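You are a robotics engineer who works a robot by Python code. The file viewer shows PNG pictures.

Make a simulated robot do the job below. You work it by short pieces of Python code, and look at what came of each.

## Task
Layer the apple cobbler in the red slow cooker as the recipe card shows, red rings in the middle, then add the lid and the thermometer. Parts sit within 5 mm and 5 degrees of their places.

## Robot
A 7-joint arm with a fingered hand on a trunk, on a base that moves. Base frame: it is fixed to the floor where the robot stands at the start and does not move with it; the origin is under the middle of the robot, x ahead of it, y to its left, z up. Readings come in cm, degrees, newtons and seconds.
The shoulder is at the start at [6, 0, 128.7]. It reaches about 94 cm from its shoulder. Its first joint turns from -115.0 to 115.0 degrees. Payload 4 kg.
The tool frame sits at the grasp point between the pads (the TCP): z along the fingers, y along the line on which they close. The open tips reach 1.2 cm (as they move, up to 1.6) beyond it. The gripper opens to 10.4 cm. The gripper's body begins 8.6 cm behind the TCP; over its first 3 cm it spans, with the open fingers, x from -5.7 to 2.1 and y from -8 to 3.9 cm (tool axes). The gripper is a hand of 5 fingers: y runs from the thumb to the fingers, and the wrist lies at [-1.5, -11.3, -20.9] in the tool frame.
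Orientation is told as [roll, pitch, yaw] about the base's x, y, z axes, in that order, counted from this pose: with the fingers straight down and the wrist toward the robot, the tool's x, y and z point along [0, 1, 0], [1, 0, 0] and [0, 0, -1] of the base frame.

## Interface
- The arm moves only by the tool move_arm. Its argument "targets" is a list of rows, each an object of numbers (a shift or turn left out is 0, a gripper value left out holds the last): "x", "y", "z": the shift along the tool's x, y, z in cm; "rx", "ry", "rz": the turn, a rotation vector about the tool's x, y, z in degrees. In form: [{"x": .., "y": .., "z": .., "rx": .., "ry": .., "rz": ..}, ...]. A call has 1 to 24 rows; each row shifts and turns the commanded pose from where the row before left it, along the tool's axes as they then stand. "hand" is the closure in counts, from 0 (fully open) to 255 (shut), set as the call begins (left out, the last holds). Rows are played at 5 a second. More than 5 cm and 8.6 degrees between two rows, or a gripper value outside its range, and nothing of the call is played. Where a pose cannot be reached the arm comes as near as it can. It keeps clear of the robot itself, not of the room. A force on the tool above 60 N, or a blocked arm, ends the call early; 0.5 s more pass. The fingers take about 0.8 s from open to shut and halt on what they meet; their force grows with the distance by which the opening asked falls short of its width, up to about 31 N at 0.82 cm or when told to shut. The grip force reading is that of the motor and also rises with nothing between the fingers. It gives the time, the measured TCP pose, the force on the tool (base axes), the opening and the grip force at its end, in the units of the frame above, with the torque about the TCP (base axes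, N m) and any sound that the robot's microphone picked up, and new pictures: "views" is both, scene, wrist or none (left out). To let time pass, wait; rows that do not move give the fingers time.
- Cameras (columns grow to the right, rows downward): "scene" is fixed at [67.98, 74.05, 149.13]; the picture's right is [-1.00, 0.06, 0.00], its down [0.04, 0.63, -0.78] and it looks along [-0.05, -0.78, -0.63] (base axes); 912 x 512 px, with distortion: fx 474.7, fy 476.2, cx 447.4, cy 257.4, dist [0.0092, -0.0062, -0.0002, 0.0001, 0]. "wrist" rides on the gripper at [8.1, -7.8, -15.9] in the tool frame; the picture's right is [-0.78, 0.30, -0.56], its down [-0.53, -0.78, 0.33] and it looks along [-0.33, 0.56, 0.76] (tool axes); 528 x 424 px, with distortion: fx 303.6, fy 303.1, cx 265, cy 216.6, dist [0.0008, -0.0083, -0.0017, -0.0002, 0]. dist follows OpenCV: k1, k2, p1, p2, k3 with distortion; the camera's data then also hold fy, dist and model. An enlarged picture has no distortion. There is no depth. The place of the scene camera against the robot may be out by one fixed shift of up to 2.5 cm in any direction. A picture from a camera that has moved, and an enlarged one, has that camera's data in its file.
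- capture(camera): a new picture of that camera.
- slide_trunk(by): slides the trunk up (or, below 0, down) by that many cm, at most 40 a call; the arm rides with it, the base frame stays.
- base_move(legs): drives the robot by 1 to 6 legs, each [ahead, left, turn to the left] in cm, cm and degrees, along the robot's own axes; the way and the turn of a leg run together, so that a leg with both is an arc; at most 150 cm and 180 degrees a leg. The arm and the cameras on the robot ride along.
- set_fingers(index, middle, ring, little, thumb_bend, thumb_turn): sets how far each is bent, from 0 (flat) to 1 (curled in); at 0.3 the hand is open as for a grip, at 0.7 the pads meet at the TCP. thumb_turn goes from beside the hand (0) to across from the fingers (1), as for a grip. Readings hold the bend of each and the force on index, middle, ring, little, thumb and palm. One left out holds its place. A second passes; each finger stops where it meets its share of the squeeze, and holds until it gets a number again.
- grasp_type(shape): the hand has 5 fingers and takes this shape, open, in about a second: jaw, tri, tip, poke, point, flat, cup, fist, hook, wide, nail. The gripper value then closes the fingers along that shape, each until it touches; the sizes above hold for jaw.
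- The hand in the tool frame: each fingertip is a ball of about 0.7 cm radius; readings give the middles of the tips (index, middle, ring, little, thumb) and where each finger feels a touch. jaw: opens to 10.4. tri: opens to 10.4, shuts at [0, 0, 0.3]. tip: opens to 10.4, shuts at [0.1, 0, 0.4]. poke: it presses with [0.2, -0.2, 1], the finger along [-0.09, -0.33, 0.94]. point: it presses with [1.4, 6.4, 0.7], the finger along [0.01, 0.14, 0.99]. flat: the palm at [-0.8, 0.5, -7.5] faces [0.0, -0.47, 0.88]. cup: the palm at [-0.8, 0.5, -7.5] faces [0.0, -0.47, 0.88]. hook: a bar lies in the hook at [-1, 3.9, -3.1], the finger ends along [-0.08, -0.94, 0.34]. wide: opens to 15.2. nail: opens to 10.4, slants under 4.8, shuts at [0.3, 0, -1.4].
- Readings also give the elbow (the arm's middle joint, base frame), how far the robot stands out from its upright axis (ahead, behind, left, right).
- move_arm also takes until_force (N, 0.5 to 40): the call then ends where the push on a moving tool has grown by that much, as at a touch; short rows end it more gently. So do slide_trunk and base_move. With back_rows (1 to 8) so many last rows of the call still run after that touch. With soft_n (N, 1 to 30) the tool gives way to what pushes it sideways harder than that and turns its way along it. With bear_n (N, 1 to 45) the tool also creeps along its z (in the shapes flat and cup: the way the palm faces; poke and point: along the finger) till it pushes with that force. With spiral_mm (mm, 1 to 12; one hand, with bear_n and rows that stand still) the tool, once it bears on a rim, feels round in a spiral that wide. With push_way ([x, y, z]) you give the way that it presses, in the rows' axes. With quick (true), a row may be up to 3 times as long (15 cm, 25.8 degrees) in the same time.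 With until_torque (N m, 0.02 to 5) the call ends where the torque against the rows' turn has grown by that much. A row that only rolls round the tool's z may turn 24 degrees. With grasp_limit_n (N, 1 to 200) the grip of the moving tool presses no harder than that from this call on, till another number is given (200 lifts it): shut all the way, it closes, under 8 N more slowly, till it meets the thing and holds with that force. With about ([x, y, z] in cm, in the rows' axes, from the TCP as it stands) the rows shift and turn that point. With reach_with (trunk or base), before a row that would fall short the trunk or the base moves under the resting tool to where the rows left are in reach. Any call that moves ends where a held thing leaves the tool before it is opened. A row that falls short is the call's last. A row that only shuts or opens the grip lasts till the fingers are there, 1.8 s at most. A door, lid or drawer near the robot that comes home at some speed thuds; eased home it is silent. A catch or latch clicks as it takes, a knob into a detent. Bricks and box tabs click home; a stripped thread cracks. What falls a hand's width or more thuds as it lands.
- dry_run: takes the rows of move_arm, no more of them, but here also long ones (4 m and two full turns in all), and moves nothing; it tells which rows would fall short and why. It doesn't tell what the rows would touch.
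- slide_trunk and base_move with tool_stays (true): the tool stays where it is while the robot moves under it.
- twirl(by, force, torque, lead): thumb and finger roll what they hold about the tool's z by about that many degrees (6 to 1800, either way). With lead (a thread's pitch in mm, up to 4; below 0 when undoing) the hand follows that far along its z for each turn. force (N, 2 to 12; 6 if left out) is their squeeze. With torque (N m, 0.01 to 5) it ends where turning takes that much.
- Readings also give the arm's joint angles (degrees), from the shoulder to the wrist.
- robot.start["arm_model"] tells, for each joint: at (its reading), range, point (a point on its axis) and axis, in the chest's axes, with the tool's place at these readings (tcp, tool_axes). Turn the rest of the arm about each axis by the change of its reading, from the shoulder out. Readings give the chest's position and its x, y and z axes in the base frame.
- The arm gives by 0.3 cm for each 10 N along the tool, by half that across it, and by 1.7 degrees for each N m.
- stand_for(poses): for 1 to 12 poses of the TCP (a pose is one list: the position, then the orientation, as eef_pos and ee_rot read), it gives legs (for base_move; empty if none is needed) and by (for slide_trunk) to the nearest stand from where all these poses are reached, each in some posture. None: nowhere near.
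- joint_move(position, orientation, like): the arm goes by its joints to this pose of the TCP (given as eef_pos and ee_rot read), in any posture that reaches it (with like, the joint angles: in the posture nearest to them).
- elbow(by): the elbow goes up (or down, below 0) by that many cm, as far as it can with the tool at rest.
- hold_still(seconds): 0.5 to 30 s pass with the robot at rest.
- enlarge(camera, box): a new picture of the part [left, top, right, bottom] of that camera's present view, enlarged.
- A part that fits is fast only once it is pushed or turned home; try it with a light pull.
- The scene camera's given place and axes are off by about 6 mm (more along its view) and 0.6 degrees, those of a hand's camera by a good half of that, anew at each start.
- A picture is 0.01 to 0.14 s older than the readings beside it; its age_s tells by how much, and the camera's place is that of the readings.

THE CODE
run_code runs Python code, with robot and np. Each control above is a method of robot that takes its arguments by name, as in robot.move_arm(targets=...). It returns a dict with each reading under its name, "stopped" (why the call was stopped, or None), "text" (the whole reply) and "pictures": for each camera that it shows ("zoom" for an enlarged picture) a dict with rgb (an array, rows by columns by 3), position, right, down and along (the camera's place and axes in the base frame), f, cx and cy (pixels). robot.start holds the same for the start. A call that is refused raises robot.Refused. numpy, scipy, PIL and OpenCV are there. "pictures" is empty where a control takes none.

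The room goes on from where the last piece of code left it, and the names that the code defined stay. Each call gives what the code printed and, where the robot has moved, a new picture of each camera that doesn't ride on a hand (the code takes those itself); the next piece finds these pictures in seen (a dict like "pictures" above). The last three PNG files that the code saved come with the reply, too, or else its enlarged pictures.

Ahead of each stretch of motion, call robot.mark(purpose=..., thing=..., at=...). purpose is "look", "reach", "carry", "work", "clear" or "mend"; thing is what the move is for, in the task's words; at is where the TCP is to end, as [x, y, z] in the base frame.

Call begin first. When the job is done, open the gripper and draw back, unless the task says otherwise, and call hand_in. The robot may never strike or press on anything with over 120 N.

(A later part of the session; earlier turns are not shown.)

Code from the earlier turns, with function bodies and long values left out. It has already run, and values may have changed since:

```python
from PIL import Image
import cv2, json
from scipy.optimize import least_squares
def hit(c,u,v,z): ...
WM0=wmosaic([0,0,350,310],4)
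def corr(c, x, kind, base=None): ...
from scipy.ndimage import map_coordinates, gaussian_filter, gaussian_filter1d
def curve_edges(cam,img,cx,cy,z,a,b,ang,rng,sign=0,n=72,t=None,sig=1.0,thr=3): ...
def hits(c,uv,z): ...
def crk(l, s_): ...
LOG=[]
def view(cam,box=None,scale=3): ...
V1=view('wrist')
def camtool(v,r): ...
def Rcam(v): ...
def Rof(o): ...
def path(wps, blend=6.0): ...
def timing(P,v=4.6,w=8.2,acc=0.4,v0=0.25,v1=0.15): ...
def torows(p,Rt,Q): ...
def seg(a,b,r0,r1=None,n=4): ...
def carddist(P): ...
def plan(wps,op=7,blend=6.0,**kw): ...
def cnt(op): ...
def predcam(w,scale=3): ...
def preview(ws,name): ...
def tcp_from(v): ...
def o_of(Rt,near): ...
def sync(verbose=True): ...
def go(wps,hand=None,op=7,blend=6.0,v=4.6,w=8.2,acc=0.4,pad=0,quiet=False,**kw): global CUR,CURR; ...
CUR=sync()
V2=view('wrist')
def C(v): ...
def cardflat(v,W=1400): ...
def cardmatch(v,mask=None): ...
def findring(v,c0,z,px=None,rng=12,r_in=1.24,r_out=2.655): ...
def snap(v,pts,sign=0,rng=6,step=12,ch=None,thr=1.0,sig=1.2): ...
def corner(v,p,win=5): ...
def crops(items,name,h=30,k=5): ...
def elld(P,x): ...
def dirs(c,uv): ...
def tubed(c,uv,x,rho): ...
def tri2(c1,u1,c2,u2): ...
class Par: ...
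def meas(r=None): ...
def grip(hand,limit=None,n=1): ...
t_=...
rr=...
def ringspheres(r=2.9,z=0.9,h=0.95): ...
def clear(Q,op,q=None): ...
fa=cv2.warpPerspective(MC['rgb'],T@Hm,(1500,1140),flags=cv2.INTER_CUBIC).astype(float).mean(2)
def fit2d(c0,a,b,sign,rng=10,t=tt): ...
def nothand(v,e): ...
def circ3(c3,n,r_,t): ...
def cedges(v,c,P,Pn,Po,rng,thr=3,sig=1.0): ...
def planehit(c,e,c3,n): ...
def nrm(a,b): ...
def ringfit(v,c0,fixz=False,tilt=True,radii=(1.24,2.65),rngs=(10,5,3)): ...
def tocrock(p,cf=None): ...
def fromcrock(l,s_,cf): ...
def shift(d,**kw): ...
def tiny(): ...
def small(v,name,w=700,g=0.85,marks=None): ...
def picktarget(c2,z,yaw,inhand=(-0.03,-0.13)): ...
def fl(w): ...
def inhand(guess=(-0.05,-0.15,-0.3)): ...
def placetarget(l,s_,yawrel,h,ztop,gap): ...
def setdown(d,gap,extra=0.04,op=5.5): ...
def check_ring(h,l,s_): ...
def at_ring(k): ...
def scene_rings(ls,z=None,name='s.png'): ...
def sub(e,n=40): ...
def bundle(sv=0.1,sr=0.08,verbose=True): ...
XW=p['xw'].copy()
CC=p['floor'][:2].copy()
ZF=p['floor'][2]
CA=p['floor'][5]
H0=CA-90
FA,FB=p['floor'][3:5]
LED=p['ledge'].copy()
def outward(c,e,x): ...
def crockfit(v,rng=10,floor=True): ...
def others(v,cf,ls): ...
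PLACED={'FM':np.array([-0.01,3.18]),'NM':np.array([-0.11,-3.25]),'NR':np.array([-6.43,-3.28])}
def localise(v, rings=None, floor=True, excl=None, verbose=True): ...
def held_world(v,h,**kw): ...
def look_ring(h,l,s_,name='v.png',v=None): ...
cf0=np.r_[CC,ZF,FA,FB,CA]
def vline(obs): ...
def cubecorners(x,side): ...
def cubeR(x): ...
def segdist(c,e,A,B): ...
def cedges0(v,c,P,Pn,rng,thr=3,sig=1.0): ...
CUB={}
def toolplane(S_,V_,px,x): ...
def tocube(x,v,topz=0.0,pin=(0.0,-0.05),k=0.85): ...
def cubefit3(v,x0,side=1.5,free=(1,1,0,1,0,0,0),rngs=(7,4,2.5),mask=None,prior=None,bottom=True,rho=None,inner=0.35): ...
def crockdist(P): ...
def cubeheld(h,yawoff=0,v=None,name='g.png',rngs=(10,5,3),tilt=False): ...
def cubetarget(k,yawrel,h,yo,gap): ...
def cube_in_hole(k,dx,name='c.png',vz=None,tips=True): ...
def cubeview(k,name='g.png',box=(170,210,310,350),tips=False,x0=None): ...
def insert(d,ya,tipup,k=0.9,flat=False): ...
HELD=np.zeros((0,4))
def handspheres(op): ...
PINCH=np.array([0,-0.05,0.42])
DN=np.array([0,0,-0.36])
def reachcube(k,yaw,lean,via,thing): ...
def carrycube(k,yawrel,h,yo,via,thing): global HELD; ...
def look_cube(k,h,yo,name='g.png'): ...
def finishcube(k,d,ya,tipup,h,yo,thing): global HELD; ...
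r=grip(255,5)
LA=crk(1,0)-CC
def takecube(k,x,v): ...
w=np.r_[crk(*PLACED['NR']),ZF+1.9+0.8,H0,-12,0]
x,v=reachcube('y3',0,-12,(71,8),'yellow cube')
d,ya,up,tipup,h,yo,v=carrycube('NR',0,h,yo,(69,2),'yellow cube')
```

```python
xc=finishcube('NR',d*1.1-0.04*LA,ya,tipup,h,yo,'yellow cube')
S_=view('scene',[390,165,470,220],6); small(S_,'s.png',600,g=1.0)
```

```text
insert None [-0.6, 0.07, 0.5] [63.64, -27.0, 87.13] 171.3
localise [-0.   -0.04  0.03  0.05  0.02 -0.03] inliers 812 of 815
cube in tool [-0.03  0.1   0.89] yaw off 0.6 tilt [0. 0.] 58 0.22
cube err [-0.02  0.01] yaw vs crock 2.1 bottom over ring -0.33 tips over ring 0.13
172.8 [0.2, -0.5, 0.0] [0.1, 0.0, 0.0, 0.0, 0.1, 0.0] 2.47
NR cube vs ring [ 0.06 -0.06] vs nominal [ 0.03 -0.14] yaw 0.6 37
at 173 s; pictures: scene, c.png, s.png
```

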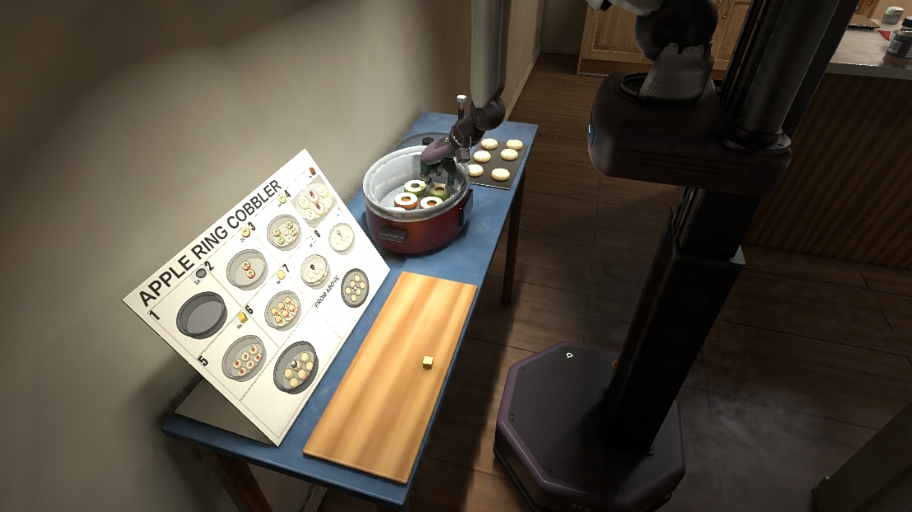

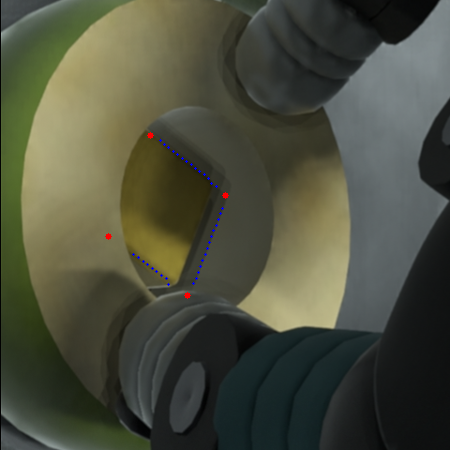

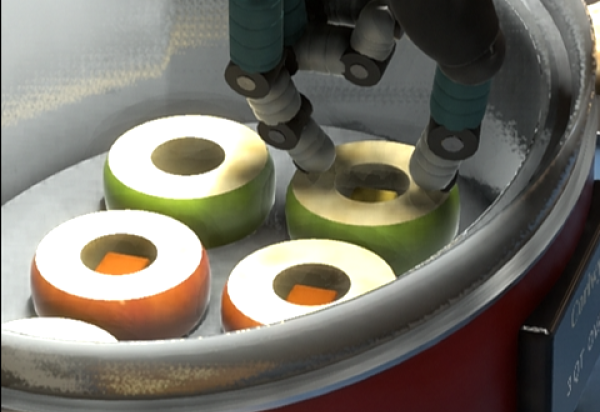

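```python
x,v=reachcube('y1',-103,8,(66,2),'yellow cube')
h,yo=takecube('y1',x,v)
d,ya,up,tipup,h,yo,v=carrycube('FR',-90,h,yo,(68,4),'yellow cube')
small(v,'v.png',800,g=1.0)
```

```text
rows 17 {'crock': 1.2, 'card': 15.5, 'wall': 19.5, 'therm': 40.1}
t: 177.6; stopped: None; eef_pos: [67.74, 22.47, 85.42]; ee_rot: [7.8, 0.2, -103.3]; wrist_force: [0.4, -0.3, 0.6]; opening: 2.47; finger_force: 0.2; finger forces: [0.0, 0.1, 0.0, 0.1, 0.0, 0.1]; fingertips: [[0.12, 1.98, 0.37], [-0.86, -0.38, -4.71], [-2.5, -0.72, -5.54], [-3.77, -0.87, -6.16], [0.06, -2.04, 0.27]]; joint angles: [-55.2, 79.5, 15.9, 67.5, 136.4, -71.7, -3.2]; elbow: [55.78, 16.1, 134.29]
cam-cmd [-0.24  0.25  0.08  0.29 -0.31  0.05] eef-cmd [-0.28  0.18 -0.1   0.14 -0.2   0.2 ]
y1 wrist [ 68.02  22.38  82.19 -13.29] 101 in tool [-0.19  0.11  3.41]
correction [ 0.17 -0.2  -2.63] -2.65
cam-cmd [-0.07 -0.01 -0.02  0.26 -0.17  0.13] eef-cmd [-0.18  0.03 -0.06  0.2  -0.2   0.2 ]
y1 wrist [ 68.17  22.33  82.19 -14.36] 109 in tool [-0.03 -0.2   0.66]
left over [0.03 0.15 0.12]
t: 180.3; stopped: None; eef_pos: [67.96, 22.19, 82.79]; ee_rot: [7.8, 0.2, -103.3]; wrist_force: [0.1, -0.4, 0.3]; opening: 1.1; finger_force: 4.8; finger forces: [5.5, 0.0, 0.0, 0.0, 5.5, 0.1]; fingertips: [[0.16, 1.36, 0.39], [-0.86, -0.38, -4.99], [-2.51, -0.69, -5.95], [-3.59, -0.67, -6.5], [0.03, -1.26, 0.32]]; joint angles: [-55.2, 83.4, 15.7, 64.5, 135.4, -70.7, -3.1]; elbow: [55.94, 16.2, 132.22]
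[[0.1, 0.86, 0.41], None, None, None, [-0.07, -0.62, 0.26]]
rows 18 {'crock': 1.2, 'card': 12.5, 'wall': 8.5, 'therm': 39.7}
t: 184.5; stopped: None; eef_pos: [69.62, -29.35, 88.32]; ee_rot: [8.0, 0.1, -109.0]; wrist_force: [-0.2, 0.1, 0.4]; opening: 1.02; finger_force: 5.0; finger forces: [5.3, 0.0, 0.0, 0.0, 5.1, 0.0]; fingertips: [[0.01, 1.47, 0.33], [-0.85, -0.33, -5.67], [-2.51, -0.57, -6.36], [-3.69, -0.62, -6.93], [0.03, -1.26, 0.32]]; joint angles: [-7.5, 67.9, -7.0, 93.9, 111.5, -33.5, -19.5]; elbow: [59.29, -10.91, 142.19]
[[-0.05, 0.94, 0.41], None, None, None, [0.05, -0.65, 0.29]]
cam-cmd [-0.04  0.08 -0.02  0.45 -0.12  0.12] eef-cmd [ 0.04  0.05  0.02  0.46 -0.    0.1 ]
localise [-0.07  0.02 -0.05 -0.    0.01 -0.01] inliers 415 of 415
cube in tool [-0.16  0.19  0.89] yaw off -0.1 tilt [0. 0.] 73 0.14
cube err [-0.21 -0.14] yaw vs crock 0.9 bottom over ring 0.7 tips over ring 1.19
at 185 s; pictures: scene, g.png, v.png
```

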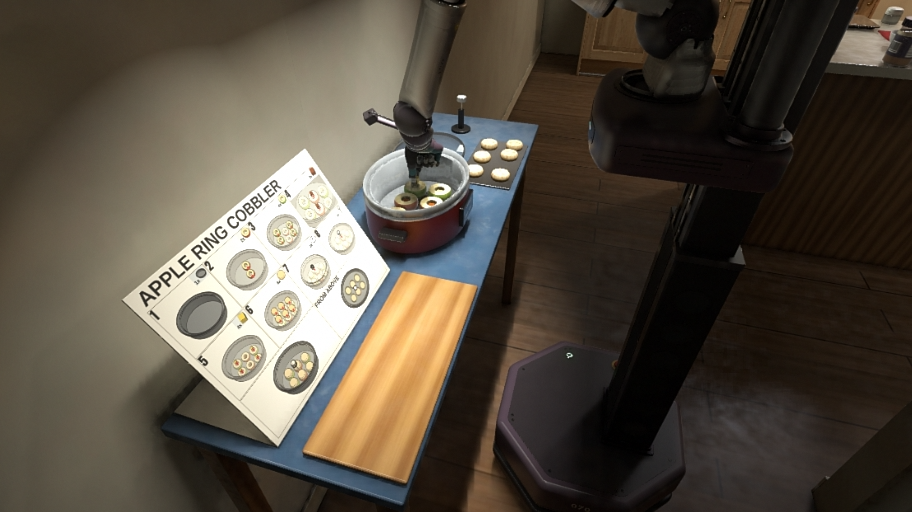

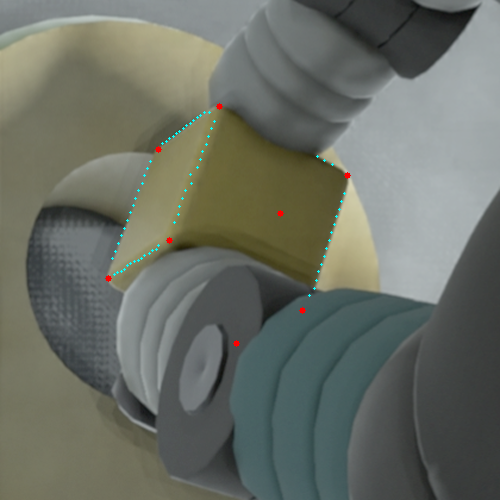

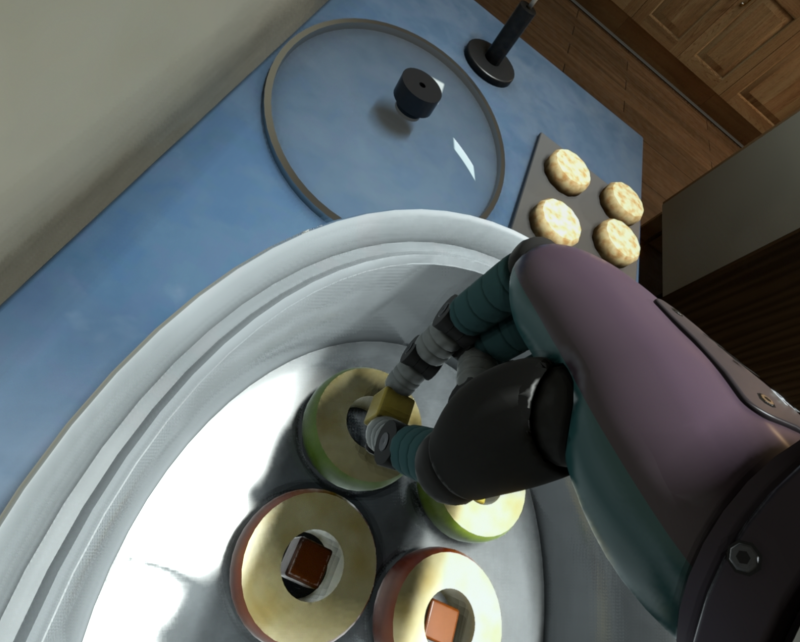

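```python
VL2=v
xc=finishcube('FR',d,ya,tipup,h,yo,'yellow cube')
SB=view('scene',[455,130,535,190],6); Image.fromarray(cv2.resize(SB['rgb'],None,fx=2,fy=2,interpolation=cv2.INTER_CUBIC)).save('s.png')
c=C(V2); z=V2['rgb'][1100:1260,800:940]; z1=V1['rgb'][545:665,315:440]
Image.fromarray(np.hstack([cv2.resize(z,(525,600),interpolation=cv2.INTER_CUBIC),cv2.resize(z1,(625,600),interpolation=cv2.INTER_CUBIC)])).save('b.png')
```

```text
insert None [-0.29, 0.13, 0.36] [69.86, -29.28, 87.27] 186.4
localise [ 0.09  0.04  0.1  -0.01  0.04 -0.04] inliers 384 of 384
cube in tool [-0.16  0.2   0.88] yaw off -2.0 tilt [0. 0.] 71 0.25
cube err [-0.05 -0.02] yaw vs crock -1.9 bottom over ring -0.44 tips over ring 0.04
188.1 [-0.3, -0.6, -0.2] [0.0, 0.1, 0.0, 0.1, 0.0, 0.1] 2.24
FR cube vs ring [0.09 0.16] vs nominal [0.2  0.04] yaw 0.3 48
at 188 s; pictures: scene, c.png, s.png, b.png
```

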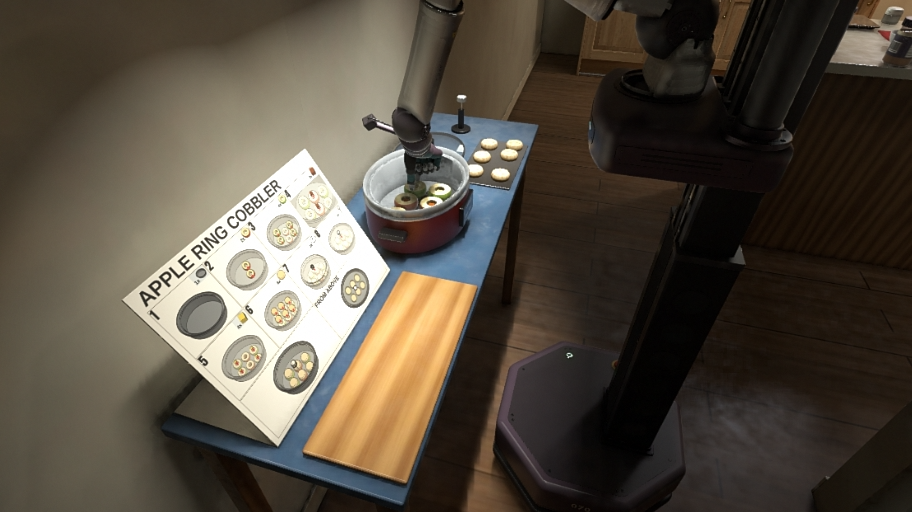

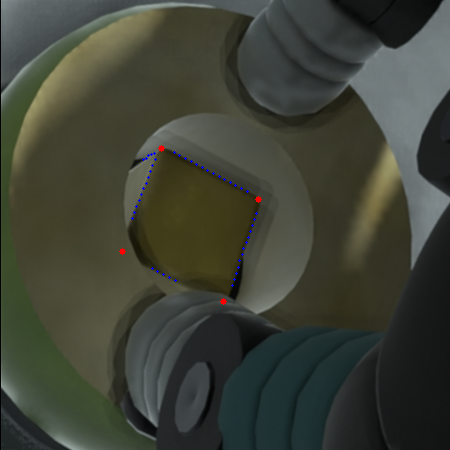

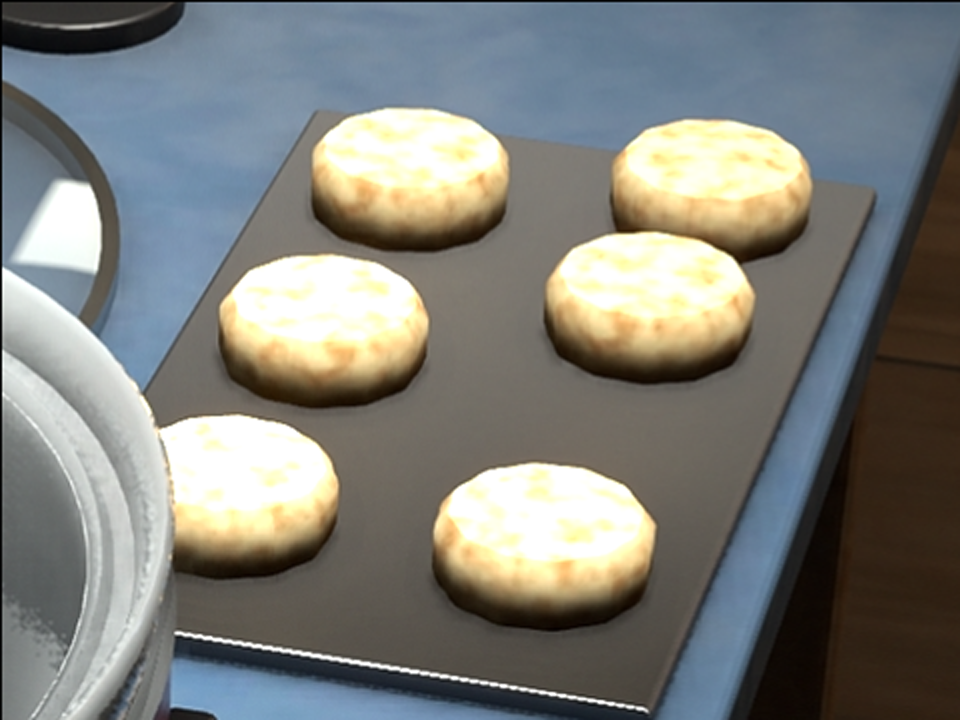

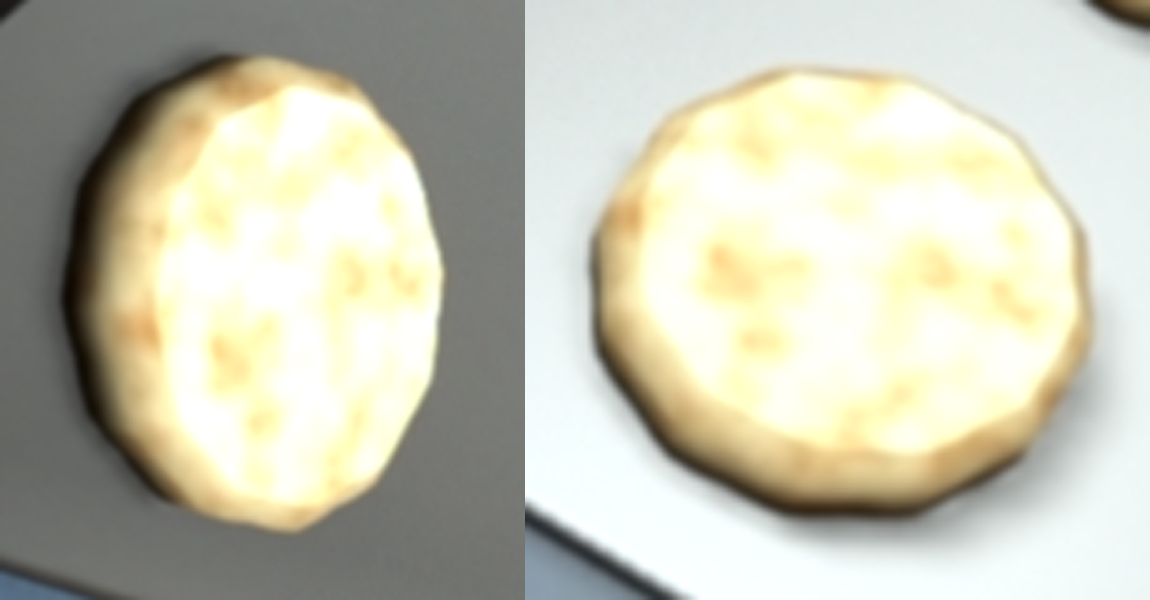

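```python
ZTR=80.54
bpx={'A':(378,602),'B':(451,510),'C':(571,593),'D':(566,717),'E':(680,667),'F':(654,776)}
BIS={k:hit(C(V1),*q,ZTR+0.8)[:2] for k,q in bpx.items()}
def sil_pts(c,c3,R_,H_,rho,t):
    # silhouette of a rounded cylinder centred at c3
    n=np.stack([np.cos(t),np.sin(t)],1); d=c3-c['position']; d/=np.linalg.norm(d); P=None
    for it in range(3):
        dd=np.tile(d,(len(t),1)) if P is None else (P-c['position'])/np.linalg.norm(P-c['position'],axis=1)[:,None]
        dn=(dd[:,:2]*n).sum(1); nz=dn/np.hypot(dn,dd[:,2]); nh=np.abs(dd[:,2])/np.hypot(dn,dd[:,2])
        P=c3+np.c_[n*((R_-rho)+rho*nh)[:,None],np.sign(dn)*(H_/2-rho)+rho*nz]
    return P,dn
def sil_res(c,e,c3,R_,H_,rho):
    d=dirs(c,e); best=None
    for z in np.linspace(-(H_/2-rho),H_/2-rho,5):
        P=hits(c,e,c3[2]+z)[:,:2]-c3[:2]; rr=np.linalg.norm(P,axis=1); n=P/rr[:,None]; dn=(d[:,:2]*n).sum(1)
        q=(rr-(R_-rho))*np.abs(d[:,2])/np.hypot(dn,d[:,2])-rho; az=np.arctan2(n[:,1],n[:,0])
        if best is None: best,A=q,az
        else: A=np.where(q<best,az,A); best=np.minimum(best,q)
    return best,A
def bis_edges(v,c3,R_,H_,rho,rg,n=120,hand=True):
    c=C(v); t=np.linspace(0,2*np.pi,n,endpoint=False)+0.01; P,dn=sil_pts(c,c3,R_,H_,rho,t); P2,_=sil_pts(c,c3,R_,H_,rho,t+1e-3)
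    ok=np.linalg.norm(P2-P,axis=1)<0.02; e=cedges0(v,c,P[ok],P2[ok],rg,thr=2.5)
    return e[nothand(v,e)] if hand else e
BP=np.array([2.5,1.6,0.45]); obsv=[(V1,'ABCDEF'),(V2,'ACDE'),(WM0,'ABCDEF'),(SB,'ACDEF'),(VL2,'CEF')]
for rg in (7,4,3):
    BE=[(v,k,bis_edges(v,np.r_[BIS[k],ZTR+BP[1]/2],*BP,rg)) for v,ks in obsv for k in ks]
    def f(x):
        return np.concatenate([sil_res(C(v),e,np.r_[x[3+2*'ABCDEF'.index(k):][:2]+(x[15+2*[id(o[0]) for o in obsv].index(id(v)):][:2]),ZTR+x[1]/2],*x[:3])[0] for v,k,e in BE if len(e)]+[x[15:]*0.5])
    so=least_squares(f,np.r_[BP,np.concatenate([BIS[k] for k in 'ABCDEF']),np.zeros(10)],loss='cauchy',f_scale=0.05); BP=so.x[:3]
    for i,k in enumerate('ABCDEF'): BIS[k]=so.x[3+2*i:5+2*i]
print(BP.round(2),{k:b.round(2) for k,b in BIS.items()},so.x[15:].round(2),np.median(np.abs(so.fun)))
import matplotlib; matplotlib.use('Agg'); import matplotlib.pyplot as plt
fig,ax=plt.subplots(7,1,figsize=(11,10))
for v,k,e in BE:
    j=[id(o[0]) for o in obsv].index(id(v))
    if len(e): q,A=sil_res(C(v),e,np.r_[BIS[k]+so.x[15+2*j:17+2*j],ZTR+BP[1]/2],*BP); ax['ABCDEF'.index(k)].plot(np.degrees(A),q,'.',c='rgbkm'[j],ms=3); ax['ABCDEF'.index(k)].set_ylim(-.15,.15)
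t_=np.linspace(-np.pi,np.pi,360); rr=np.arange(70,115,0.5)
pol=np.mean([map_coordinates(fa,[c0[1]-np.outer(rr,np.sin(t_))*0.996,c0[0]+np.outer(rr,np.cos(t_))],order=1) for c0 in ((478.1,437.5),(1012.3,438.7),(478.5,703.4),(1012.5,705))],0)
ax[6].imshow(pol,aspect='auto',extent=[-180,180,115,70],cmap='gray'); plt.tight_layout(); plt.savefig('b.png',dpi=90); plt.close()
```

```text
[2.41 1.93 0.47] {'A': array([ 46.45, -40.54]), 'B': array([ 53.45, -43.28]), 'C': array([ 50.32, -51.19]), 'D': array([ 42.22, -51.86]), 'E': array([ 47.21, -59.08]), 'F': array([ 39.67, -57.92])} [ 0.01 -0.04  0.01  0.11 -0.07  0.   -0.02 -0.04  0.07  0.01] 0.02772336720262808
Traceback (most recent call last):
  File "code71", line 33, in <module>
    import matplotlib; matplotlib.use('Agg'); import matplotlib.pyplot as plt
    ^^^^^^^^^^^^^^^^^
ModuleNotFoundError: No module named 'matplotlib'
at 188 s; pictures: none, as the robot has not moved
```

```python
im=np.full((7*130,1080,3),255,np.uint8); cols=[(255,0,0),(0,160,0),(0,0,255),(0,0,0),(200,0,200)]; RES={k:[] for k in 'ABCDEF'}
for v,k,e in BE:
    j=[id(o[0]) for o in obsv].index(id(v)); i='ABCDEF'.index(k)
    if not len(e): continue
    q,A=sil_res(C(v),e,np.r_[BIS[k]+so.x[15+2*j:17+2*j],ZTR+BP[1]/2],*BP); RES[k].append((A,q,j))
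    for a,b in zip(A,q):
        if abs(b)<0.15: cv2.circle(im,(int((np.degrees(a)+180)*3),int(i*130+65-b*400)),2,cols[j],-1)
    cv2.line(im,(0,i*130),(1080,i*130),(128,128,128))
t_=np.linspace(-np.pi,np.pi,360,endpoint=False); rr=np.arange(75,115,0.5)
pol=np.mean([map_coordinates(fa,[c0[1]-np.outer(rr,np.sin(t_))*0.996,c0[0]+np.outer(rr,np.cos(t_))],order=1) for c0 in ((478.1,437.5),(1012.3,438.7),(478.5,703.4),(1012.5,705))],0)
im[780:]=cv2.resize(pol[::-1],(1080,130))[...,None].astype(np.uint8); Image.fromarray(im).save('b.png')
for k in RES:
    A=np.concatenate([a for a,q,j in RES[k] if j<3]); q=np.concatenate([q for a,q,j in RES[k] if j<3]); ok=np.abs(q)<0.15
    sp={n:np.mean(q[ok]*np.exp(1j*n*A[ok]))*2 for n in range(2,16)}; n=max(sp,key=lambda n:abs(sp[n])); print(k,n,round(abs(sp[n]),3),'phase12',round(np.degrees(np.angle(sp[12]))/12,1),{n:round(abs(sp[n]),3) for n in (10,11,12,13,14)})
rtop=np.array([rr[np.argmin(np.where(rr<99,pol[:,i],999))] for i in range(360)]); F=np.fft.fft(rtop-rtop.mean())/180; print(np.abs(F[:16]).round(2), np.degrees(np.angle(np.mean((rtop-rtop.mean())*np.exp(12j*t_))))/12)
```

```text
A 3 0.025 phase12 0.3 {10: np.float64(0.005), 11: np.float64(0.004), 12: np.float64(0.016), 13: np.float64(0.009), 14: np.float64(0.002)}
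B 3 0.032 phase12 -11.9 {10: np.float64(0.005), 11: np.float64(0.011), 12: np.float64(0.015), 13: np.float64(0.006), 14: np.float64(0.013)}
C 4 0.024 phase12 -14.4 {10: np.float64(0.005), 11: np.float64(0.01), 12: np.float64(0.017), 13: np.float64(0.006), 14: np.float64(0.009)}
D 2 0.025 phase12 -11.4 {10: np.float64(0.011), 11: np.float64(0.004), 12: np.float64(0.013), 13: np.float64(0.005), 14: np.float64(0.009)}
E 3 0.025 phase12 7.3 {10: np.float64(0.007), 11: np.float64(0.006), 12: np.float64(0.015), 13: np.float64(0.005), 14: np.float64(0.009)}
F 3 0.026 phase12 8.4 {10: np.float64(0.01), 11: np.float64(0.002), 12: np.float64(0.019), 13: np.float64(0.004), 14: np.float64(0.011)}
[0.   0.73 0.57 0.54 0.31 0.09 0.22 0.04 0.29 0.13 0.26 0.16 0.91 0.05 0.07 0.18] 0.2782342424679887
at 188 s; pictures: b.png
```

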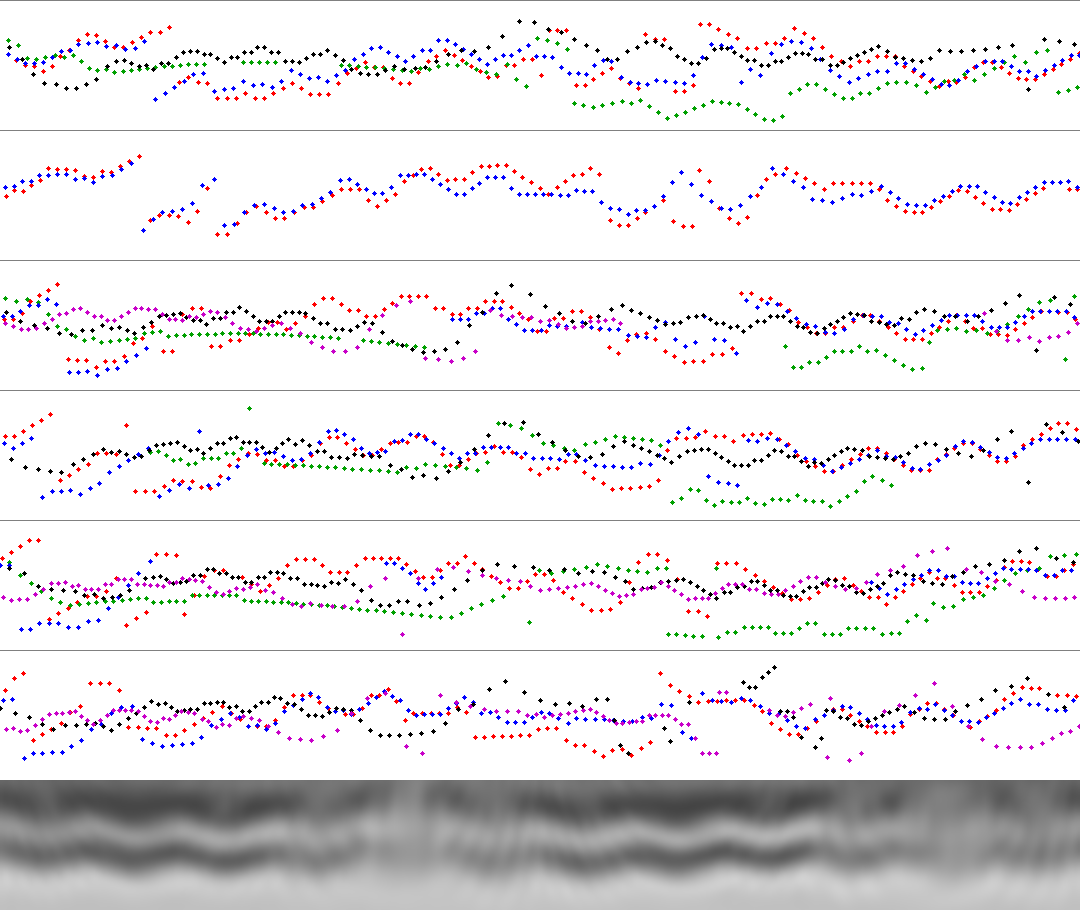

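```python
PH={'A':0.3,'B':-11.9,'C':-14.4,'D':-11.4,'E':7.3,'F':8.4}
for nm in ('FM','NM','FL','NL','NR','FR'):
    for le in (0,-15):
        o={}
        for y in (-135,-120,-90,-60,-45,-30,0,30,45,60):
            w=np.r_[crk(*PLACED[nm]),ZF+1.9+1.1,y+H0,le,0]; w[:3]-=Rof(w[3:])@[0,0,0.38]; o[y]=clear([w],6.0)['crock']
        print(nm,le,o)
for k in BIS:
    print(k,[(j,round(float(np.linalg.norm(BIS[j]-BIS[k])),1),int(np.degrees(np.arctan2(*(BIS[j]-BIS[k])[::-1])))) for j in BIS if j!=k and np.linalg.norm(BIS[j]-BIS[k])<9.5])
tiny()
```

```text
FM 0 {-135: 2.4, -120: 3.0, -90: 4.6, -60: 2.9, -45: 2.3, -30: 1.9, 0: 1.7, 30: 0.9, 45: 0.6, 60: 0.6}
FM -15 {-135: 1.5, -120: 2.0, -90: 3.1, -60: 2.1, -45: 1.7, -30: 1.5, 0: 1.6, 30: 2.0, 45: 1.9, 60: 2.0}
NM 0 {-135: 0.6, -120: 0.5, -90: 1.1, -60: 1.9, -45: 2.3, -30: 1.8, 0: 1.4, 30: 1.8, 45: 2.3, 60: 2.9}
NM -15 {-135: 1.9, -120: 1.9, -90: 2.6, -60: 3.4, -45: 2.7, -30: 2.1, 0: 1.3, 30: 1.2, 45: 1.4, 60: 1.9}
FL 0 {-135: -0.8, -120: -0.7, -90: 0.0, -60: 1.3, -45: 1.9, -30: 1.0, 0: -0.2, 30: -0.7, 45: -0.6, 60: -0.7}
FL -15 {-135: -0.9, -120: -1.0, -90: -0.6, -60: 0.3, -45: 0.6, -30: 0.1, 0: -0.7, 30: -0.9, 45: -0.7, 60: -0.3}
NL 0 {-135: -0.7, -120: -0.6, -90: 0.1, -60: -0.6, -45: -0.7, -30: -0.7, 0: -0.0, 30: 1.4, 45: 1.8, 60: 1.1}
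NL -15 {-135: 0.7, -120: 1.1, -90: 0.3, -60: -0.5, -45: -0.8, -30: -0.9, 0: -0.6, 30: 0.2, 45: 0.8, 60: 0.2}
NR 0 {-135: -0.5, -120: -0.7, -90: -0.7, -60: -0.7, -45: -0.7, -30: -0.6, 0: -0.1, 30: -0.7, 45: -0.7, 60: -0.6}
NR -15 {-135: -0.6, -120: -0.2, -90: 0.3, -60: 0.5, -45: 0.8, -30: 1.2, 0: 0.2, 30: -0.6, 45: -0.9, 60: -0.9}
FR 0 {-135: 2.2, -120: 1.4, -90: 0.3, -60: -0.3, -45: -0.3, -30: -0.6, 0: -0.7, 30: -0.7, 45: -0.7, 60: -0.5}
FR -15 {-135: 1.1, -120: 0.5, -90: -0.3, -60: -0.6, -45: -0.5, -30: -0.2, 0: 0.4, 30: 0.5, 45: 0.8, 60: 1.2}
A [('B', 7.5, -21)]
B [('A', 7.5, 158), ('C', 8.5, -111)]
C [('B', 8.5, 68), ('D', 8.1, -175), ('E', 8.5, -111)]
D [('C', 8.1, 4), ('E', 8.8, -55), ('F', 6.6, -112)]
E [('C', 8.5, 68), ('D', 8.8, 124), ('F', 7.6, 171)]
F [('D', 6.6, 67), ('E', 7.6, -8)]
at 188 s; pictures: t.png
```

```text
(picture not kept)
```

```python
BPIN=np.array([0,-0.06,0.37]); BH=BP[1]
def bisfit(v,c0,fixz=True,rngs=(12,6,4)):
    x=np.array(c0,float); c=C(v)
    for rg in rngs:
        e=bis_edges(v,x,*BP,rg)
        f=lambda y: np.r_[sil_res(c,e,y,*BP)[0],(y[2]-c0[2])*(20 if fixz else 0.3)]
        so=least_squares(f,x,loss='cauchy',f_scale=0.05); x=so.x
    return x,e[np.abs(so.fun[:-1])<0.09]
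def bisview(k,name='g.png',c0=None):
    v=view('wrist',[170,200,330,360],4); tp,Rt=tcp_from(v); x,e=bisfit(v,np.r_[BIS[k],ZTR+BH/2] if c0 is None else c0)
    h=Rt.T@(x-tp); print(k,x.round(2),'in tool',h.round(2),len(e))
    if name: small(v,name,450,g=0.8,marks=e)
    return x,h,v
def bistarget(k,yaw,lean): return np.r_[np.r_[BIS[k],ZTR+BH/2+0.17]-Rof([yaw,lean,0])@BPIN,yaw,lean,0]
g_=bistarget('B',-116.9,0)
robot.mark(purpose='reach',thing='biscuit',at=fl(g_))
r=go([[*CUR[:2],98.5,*CUR[3:],5],[*(g_[:2]+[0.5,0.5]),98.5,g_[3],0,0,6],g_+[0,0,4.5,0,0,0]],op=2.4); meas()
x,h,v=bisview('B')
```

```text
rows 12 {'crock': 1.2, 'card': 14.6, 'wall': 8.3, 'therm': 23.4}
t: 191.6; stopped: None; eef_pos: [53.43, -43.29, 86.64]; ee_rot: [-0.1, 0.2, -116.5]; wrist_force: [0.5, 0.7, -0.7]; opening: 2.24; finger_force: 0.0; finger forces: [0.0, 0.0, 0.1, 0.0, 0.0, 0.0]; fingertips: [[0.03, 1.94, 0.47], [-0.82, -0.42, -4.67], [-2.42, -0.67, -5.64], [-3.62, -0.81, -6.1], [0.0, -1.99, 0.21]]; joint angles: [11.1, 70.1, -15.8, 97.6, 106.5, -22.5, -27.9]; elbow: [55.56, -20.97, 140.65]
cam-cmd [-0.01  0.11 -0.07  0.27 -0.16  0.1 ] eef-cmd [ 0.01  0.05  0.1   0.4  -0.1   0.2 ]
B [ 53.47 -43.42  81.5 ] in tool [0.16 0.16 4.97] 100
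at 192 s; pictures: scene, g.png
```

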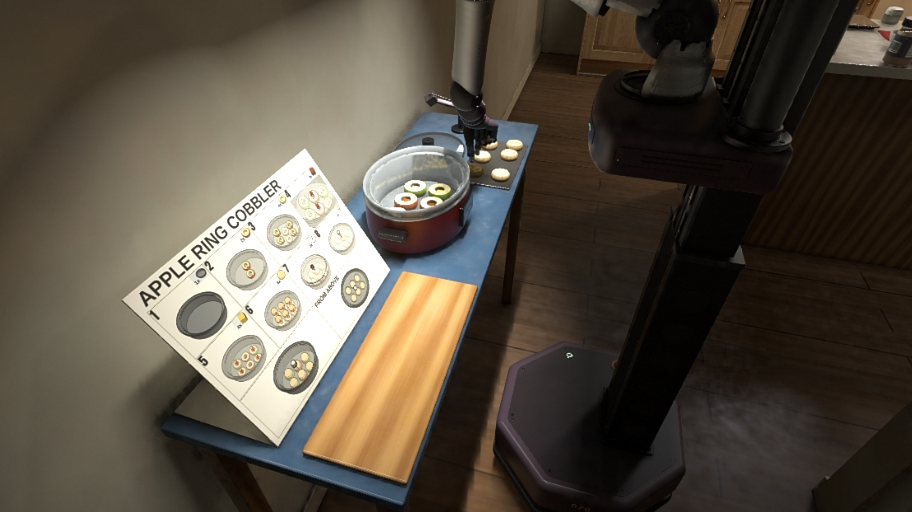

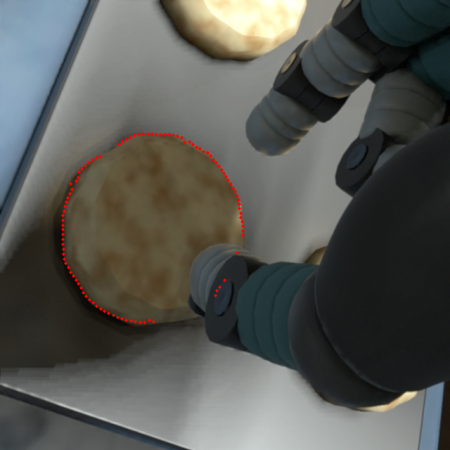

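```python
tp,Rt=tcp_from(v); e=x+[0,0,0.17]-(tp+Rt@BPIN)
r=go([CUR+np.r_[e[:2]*0.7,-2,0,0,0],CUR+np.r_[e[:2]*0.7,-4.55,0,0,0]],hand=cnt(5.9),v=1.1,op=6,blend=0.5); meas()
x,h,v=bisview('B',name=None)
assert abs(h[0])<0.3 and abs(h[1])<0.45
r=grip(255,6); print(r['touch'])
x,h,v=bisview('B')
```

```text
rows 7 {'crock': 2.1, 'card': 32.4, 'wall': 15.4, 'therm': 22.6}
t: 193.4; stopped: None; eef_pos: [53.66, -43.53, 81.83]; ee_rot: [-0.1, 0.2, -116.5]; wrist_force: [-0.7, 0.0, -0.3]; opening: 6.07; finger_force: 0.0; finger forces: [0.1, 0.0, 0.1, 0.0, 0.0, 0.0]; fingertips: [[0.02, 3.67, 0.41], [-0.82, -0.42, -4.67], [-2.42, -0.67, -5.64], [-3.62, -0.81, -6.1], [0.0, -3.74, 0.29]]; joint angles: [11.0, 77.6, -15.8, 92.0, 104.9, -21.8, -24.0]; elbow: [56.89, -21.38, 136.16]
cam-cmd [ 0.28  0.05 -0.09  0.32 -0.19  0.11] eef-cmd [ 0.21 -0.01 -0.16  0.4  -0.1   0.2 ]
B [ 53.53 -43.4   81.5 ] in tool [-0.2   0.04  0.4 ] 53
t: 195.1; stopped: None; eef_pos: [53.64, -43.55, 81.79]; ee_rot: [-0.1, 0.2, -116.5]; wrist_force: [-0.6, -0.4, -0.5]; opening: 4.44; finger_force: 5.7; finger forces: [5.5, 0.0, 0.0, 0.0, 5.6, 0.0]; fingertips: [[-0.06, 2.93, 0.46], [-1.0, -0.47, -5.4], [-2.51, -0.73, -6.23], [-3.58, -0.8, -6.69], [0.07, -3.1, 0.32]]; joint angles: [11.0, 77.7, -15.9, 91.9, 104.9, -21.8, -23.9]; elbow: [57.21, -20.98, 135.87]
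[[0.0, 2.33, 0.41], None, None, None, [0.03, -2.6, 0.22]]
B [ 53.54 -43.34  81.5 ] in tool [-0.2  -0.06  0.37] 57
at 195 s; pictures: scene, g.png
```

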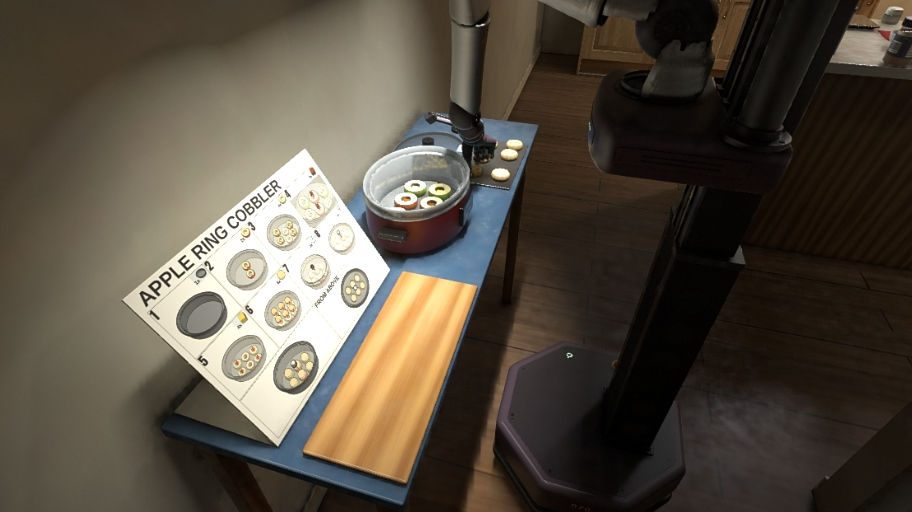

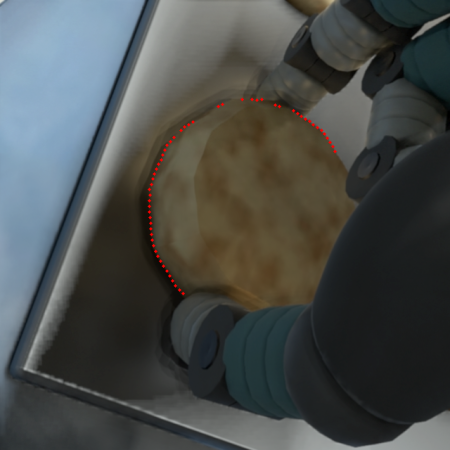

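```python
BPL={}
def localise(v,rings=None,floor=True,excl=None,verbose=True):
    rings=list(PLACED) if rings is None else rings
    g=v['rgb'].astype(float).mean(2); v['dx']=np.zeros(6)
    XF=np.r_[CC,ZF,FA,FB,CA]; XL=np.r_[CC,ZF+LED[0],LED[1:],CA]
    t=np.linspace(0,2*np.pi,72,endpoint=False); up=np.array([0,0,1.])
    EX=([] if excl is None else [excl])+[np.r_[crk(*q),ZF+3.8,2.52,1.7] for q in BPL.values()]
    for rg in (11,5,3):
        c=C(v)
        def keep(e,ex=True):
            e=e[nothand(v,e)]
            for X in (EX if ex else []):
                for z in np.linspace(X[2]-X[4],X[2],4):
                    if len(e): e=e[np.linalg.norm(hits(c,e,z)[:,:2]-X[:2],axis=1)>X[3]]
            return e
        inside=lambda e: e[elld(hits(c,e,ZF+7.6),np.r_[CC,0,12.6,9.9,CA])<-0.1]
        ef=inside(keep(curve_edges(c,g,*XF,rg,-1,n=240,sig=1.2,thr=1.2)))
        if not floor: ef=ef[:0]
        el=keep(curve_edges(c,g,*XL,rg*1.3,-1,n=240,sig=1.2,thr=1.2),False); el=el[outward(c,el,XL)>0.1]
        ER=[]
        for k in rings:
            c3=np.r_[crk(*PLACED[k]),ZF+1.9]
            for r_ in ((2.65,) if k in BPL else (1.24,2.65)): ER.append((c3,r_,inside(keep(cedges(v,c,circ3(c3,up,r_,t),circ3(c3,up,r_,t+1e-3),None,rg)))))
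        def f(dx):
            c=corr(v,XW+dx,'wrist')
            o=[elld(hits(c,ef,ZF),XF)/0.04,elld(hits(c,el,XL[2]),XL)/0.04]+[(np.linalg.norm(hits(c,e,c3[2])[:,:2]-c3[:2],axis=1)-r_)/0.06 for c3,r_,e in ER]
            o=np.concatenate(o); k_=1.5 if rg==11 else 0.6
            return np.r_[np.sign(o)*k_*np.sqrt(np.log1p((o/k_)**2))*0.5,dx[:3]/0.12,dx[3:]/0.1]
        so=least_squares(f,v['dx']); v['dx']=so.x
    E=np.vstack([ef,el]+[e for _,_,e in ER]); inl=np.abs(so.fun[:-6])<0.35
    if verbose: print('localise',so.x.round(2),'inliers',inl.sum(),'of',len(E))
    return E[inl]
def NOM(k): return np.round(PLACED[k]/3.2)*3.2
def baim(k): return 0.6*NOM(k)+0.4*PLACED[k]
def look_bis(k,h,name='v.png'):
    v=view('wrist'); tp,Rt=tcp_from(v); ec=localise(v,excl=np.r_[tp+Rt@h+[0,0,0.95],2.6,1.9])
    tp,Rt=tcp_from(corr(v,v['dx'],'wrist')); x,e=bisfit(v,tp+Rt@h,rngs=(8,5,3)); hh=Rt.T@(x-tp)
    d=crk(*baim(k))-x[:2]; gap=x[2]-BH/2-ZF-1.9
    print('biscuit in tool',hh.round(2),len(e),'vs nominal',(tocrock(x)-NOM(k)).round(2),'gap',round(gap,2),'d',d.round(2))
    if name: small(v,name,800,g=1.0,marks=list(ec)+list(e))
    return d,gap,v,tocrock(x)
def carrybis(k,yawrel,h):
    global HELD
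    HELD=ringspheres(2.45,0.45); o3=[yawrel+H0,CUR[4],0]; o=Rof(o3)@h
    p_=np.r_[crk(*baim(k))-o[:2],ZF+1.9+BH/2+1.3-o[2],o3]
    robot.mark(purpose='carry',thing='biscuit',at=fl(p_-[0,0,1.3,0,0,0]))
    u=p_[:2]-CUR[:2]; u/=np.linalg.norm(u)
    r=go([[*(CUR[:2]+u*1.5),99,CUR[3]+0.15*(p_[3]-CUR[3]),*CUR[4:],8],[*p_[:2],99,*p_[3:],6],p_],op=4.8); meas()
    return look_bis(k,h)
def scene_bis(ks,zs=None,name='s.png'):
    S_=view('scene',[375,160,470,222],6); mk=[]
    for i,k in enumerate(ks):
        x,e=bisfit(S_,np.r_[crk(*baim(k)),ZF+1.9+BH/2+(0 if zs is None else zs[i])],rngs=(7,4,3)); mk+=list(e); print(k,'scene: vs nominal',(tocrock(x)-NOM(k)).round(2),len(e))
    small(S_,name,700,g=1.0,marks=mk)
d,gap,v,pos=carrybis('FR',-135,h); scene_bis(['FR'],[gap])
```

```text
rows 12 {'crock': 1.8, 'card': 12.4, 'wall': 2.4, 'therm': 22.9}
t: 198.1; stopped: None; eef_pos: [69.67, -29.34, 88.47]; ee_rot: [-0.3, -0.1, -154.9]; wrist_force: [0.6, -0.6, -0.9]; opening: 4.43; finger_force: 6.4; finger forces: [5.4, 0.0, 0.0, 0.0, 5.5, 0.1]; fingertips: [[-0.04, 2.77, 0.34], [-0.91, -0.15, -5.84], [-2.56, -0.51, -6.5], [-3.62, -0.57, -7.12], [0.07, -3.1, 0.32]]; joint angles: [7.0, 76.0, 10.7, 67.5, 141.2, -70.7, -22.5]; elbow: [58.11, -19.3, 136.92]
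cam-cmd [-0.1   0.22 -0.22  0.15 -0.16 -0.01] eef-cmd [-0.12  0.24 -0.08  0.13 -0.3  -0.1 ]
localise [ 0.15  0.01 -0.03 -0.    0.03 -0.06] inliers 267 of 269
biscuit in tool [-0.12 -0.07  0.37] 61 vs nominal [ 0.24 -0.26] gap 1.18 d [ 0.13 -0.26]
FR scene: vs nominal [ 0.32 -0.33] 120
at 198 s; pictures: scene, v.png, s.png
```

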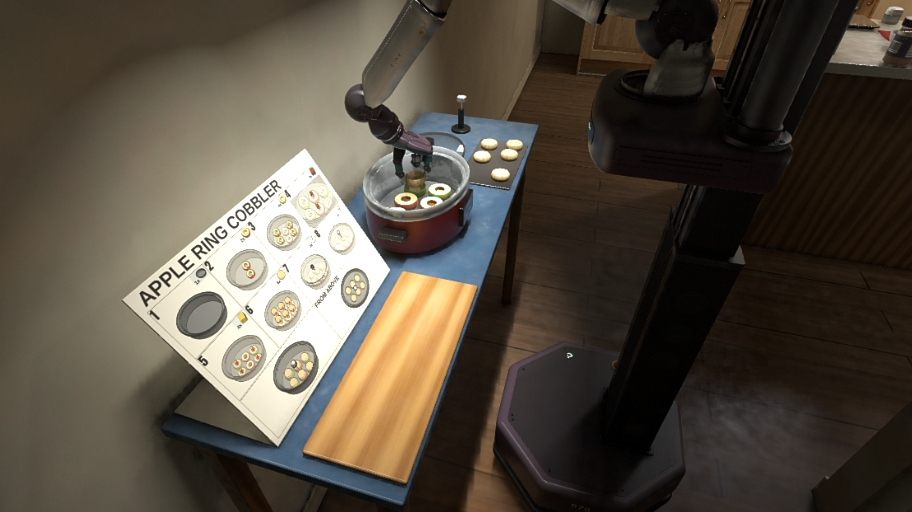

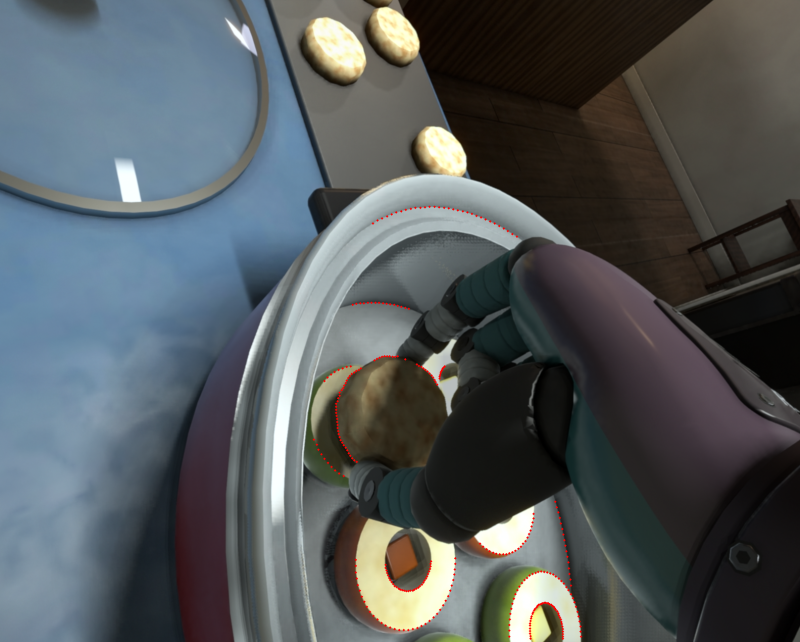

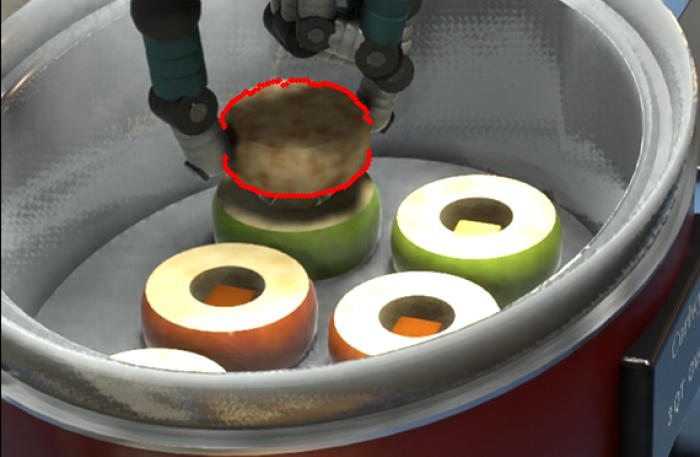

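```python
S_=view('scene',[425,178,455,200],6)
c3=np.r_[crk(*PLACED['NR']),ZF+1.9]; c=C(S_)
x,e=cubefit3(S_,np.r_[c3[:2]+0.15*LA,ZF+0.75,CA],rngs=(3,2),bottom=False,mask=lambda e: np.linalg.norm(hits(c,e,c3[2])[:,:2]-c3[:2],axis=1)<1.12); print('NR cube (scene)',(tocrock(x)-NOM('NR')).round(2),round(x[3]-CA,1),len(e))
def finishbis(k,d,gap,h):
    global HELD
    r=setdown(d*0.85,gap,extra=0.03,op=4.8); assert r['stopped'] is None
    d,g0,v,pos=look_bis(k,h,name=None); assert np.linalg.norm(d)<0.25 and abs(g0)<0.2
    BPL[k]=pos
    robot.mark(purpose='clear',thing='biscuit',at=fl(CUR))
    r=robot.move_arm(targets=[{}],hand=cnt(5.9)); LOG.append(r); HELD=np.zeros((0,4)); print(r['t'],r['wrist_force'],r['finger forces'],r['opening'])
def reachbis(k,yaw,lean):
    g_=bistarget(k,yaw,lean); g_[:2]-=[0,0.05]
    robot.mark(purpose='reach',thing='biscuit',at=fl(g_))
    u=g_[:2]-CUR[:2]; u/=np.linalg.norm(u)
    r=go([[*CUR[:2],98.5,*CUR[3:],5],[*(g_[:2]-u*1.0),98.5,yaw+0.15*(CUR[3]-yaw),lean,0,8],g_],op=6); meas()
    return bisview(k)
finishbis('FR',d*1.1,gap,h)
x,h,v=reachbis('A',-74.7,0); scene_bis(['FR'])
```

```text
NR cube (scene) [ 0.33 -0.11] -0.4 21
setdown None [-0.08, -0.05, -0.33] [70.1, -29.77, 87.29] 199.6
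localise [ 0.08 -0.02  0.03 -0.    0.   -0.01] inliers 257 of 257
biscuit in tool [-0.13 -0.05  0.37] 60 vs nominal [0.01 0.2 ] gap 0.0 d [-0.22  0.12]
Traceback (most recent call last):
  File "code77", line 18, in <module>
    finishbis('FR',d*1.1,gap,h)
    ~~~~~~~~~^^^^^^^^^^^^^^^^^^
  File "code77", line 8, in finishbis
    d,g0,v,pos=look_bis(k,h,name=None); assert np.linalg.norm(d)<0.25 and abs(g0)<0.2
                                               ^^^^^^^^^^^^^^^^^^^^^^^^^^^^^^^^^^^^^^
AssertionError
at 200 s; pictures: scene, 995_zoom.png, 996_zoom.png, 997_zoom.png
```

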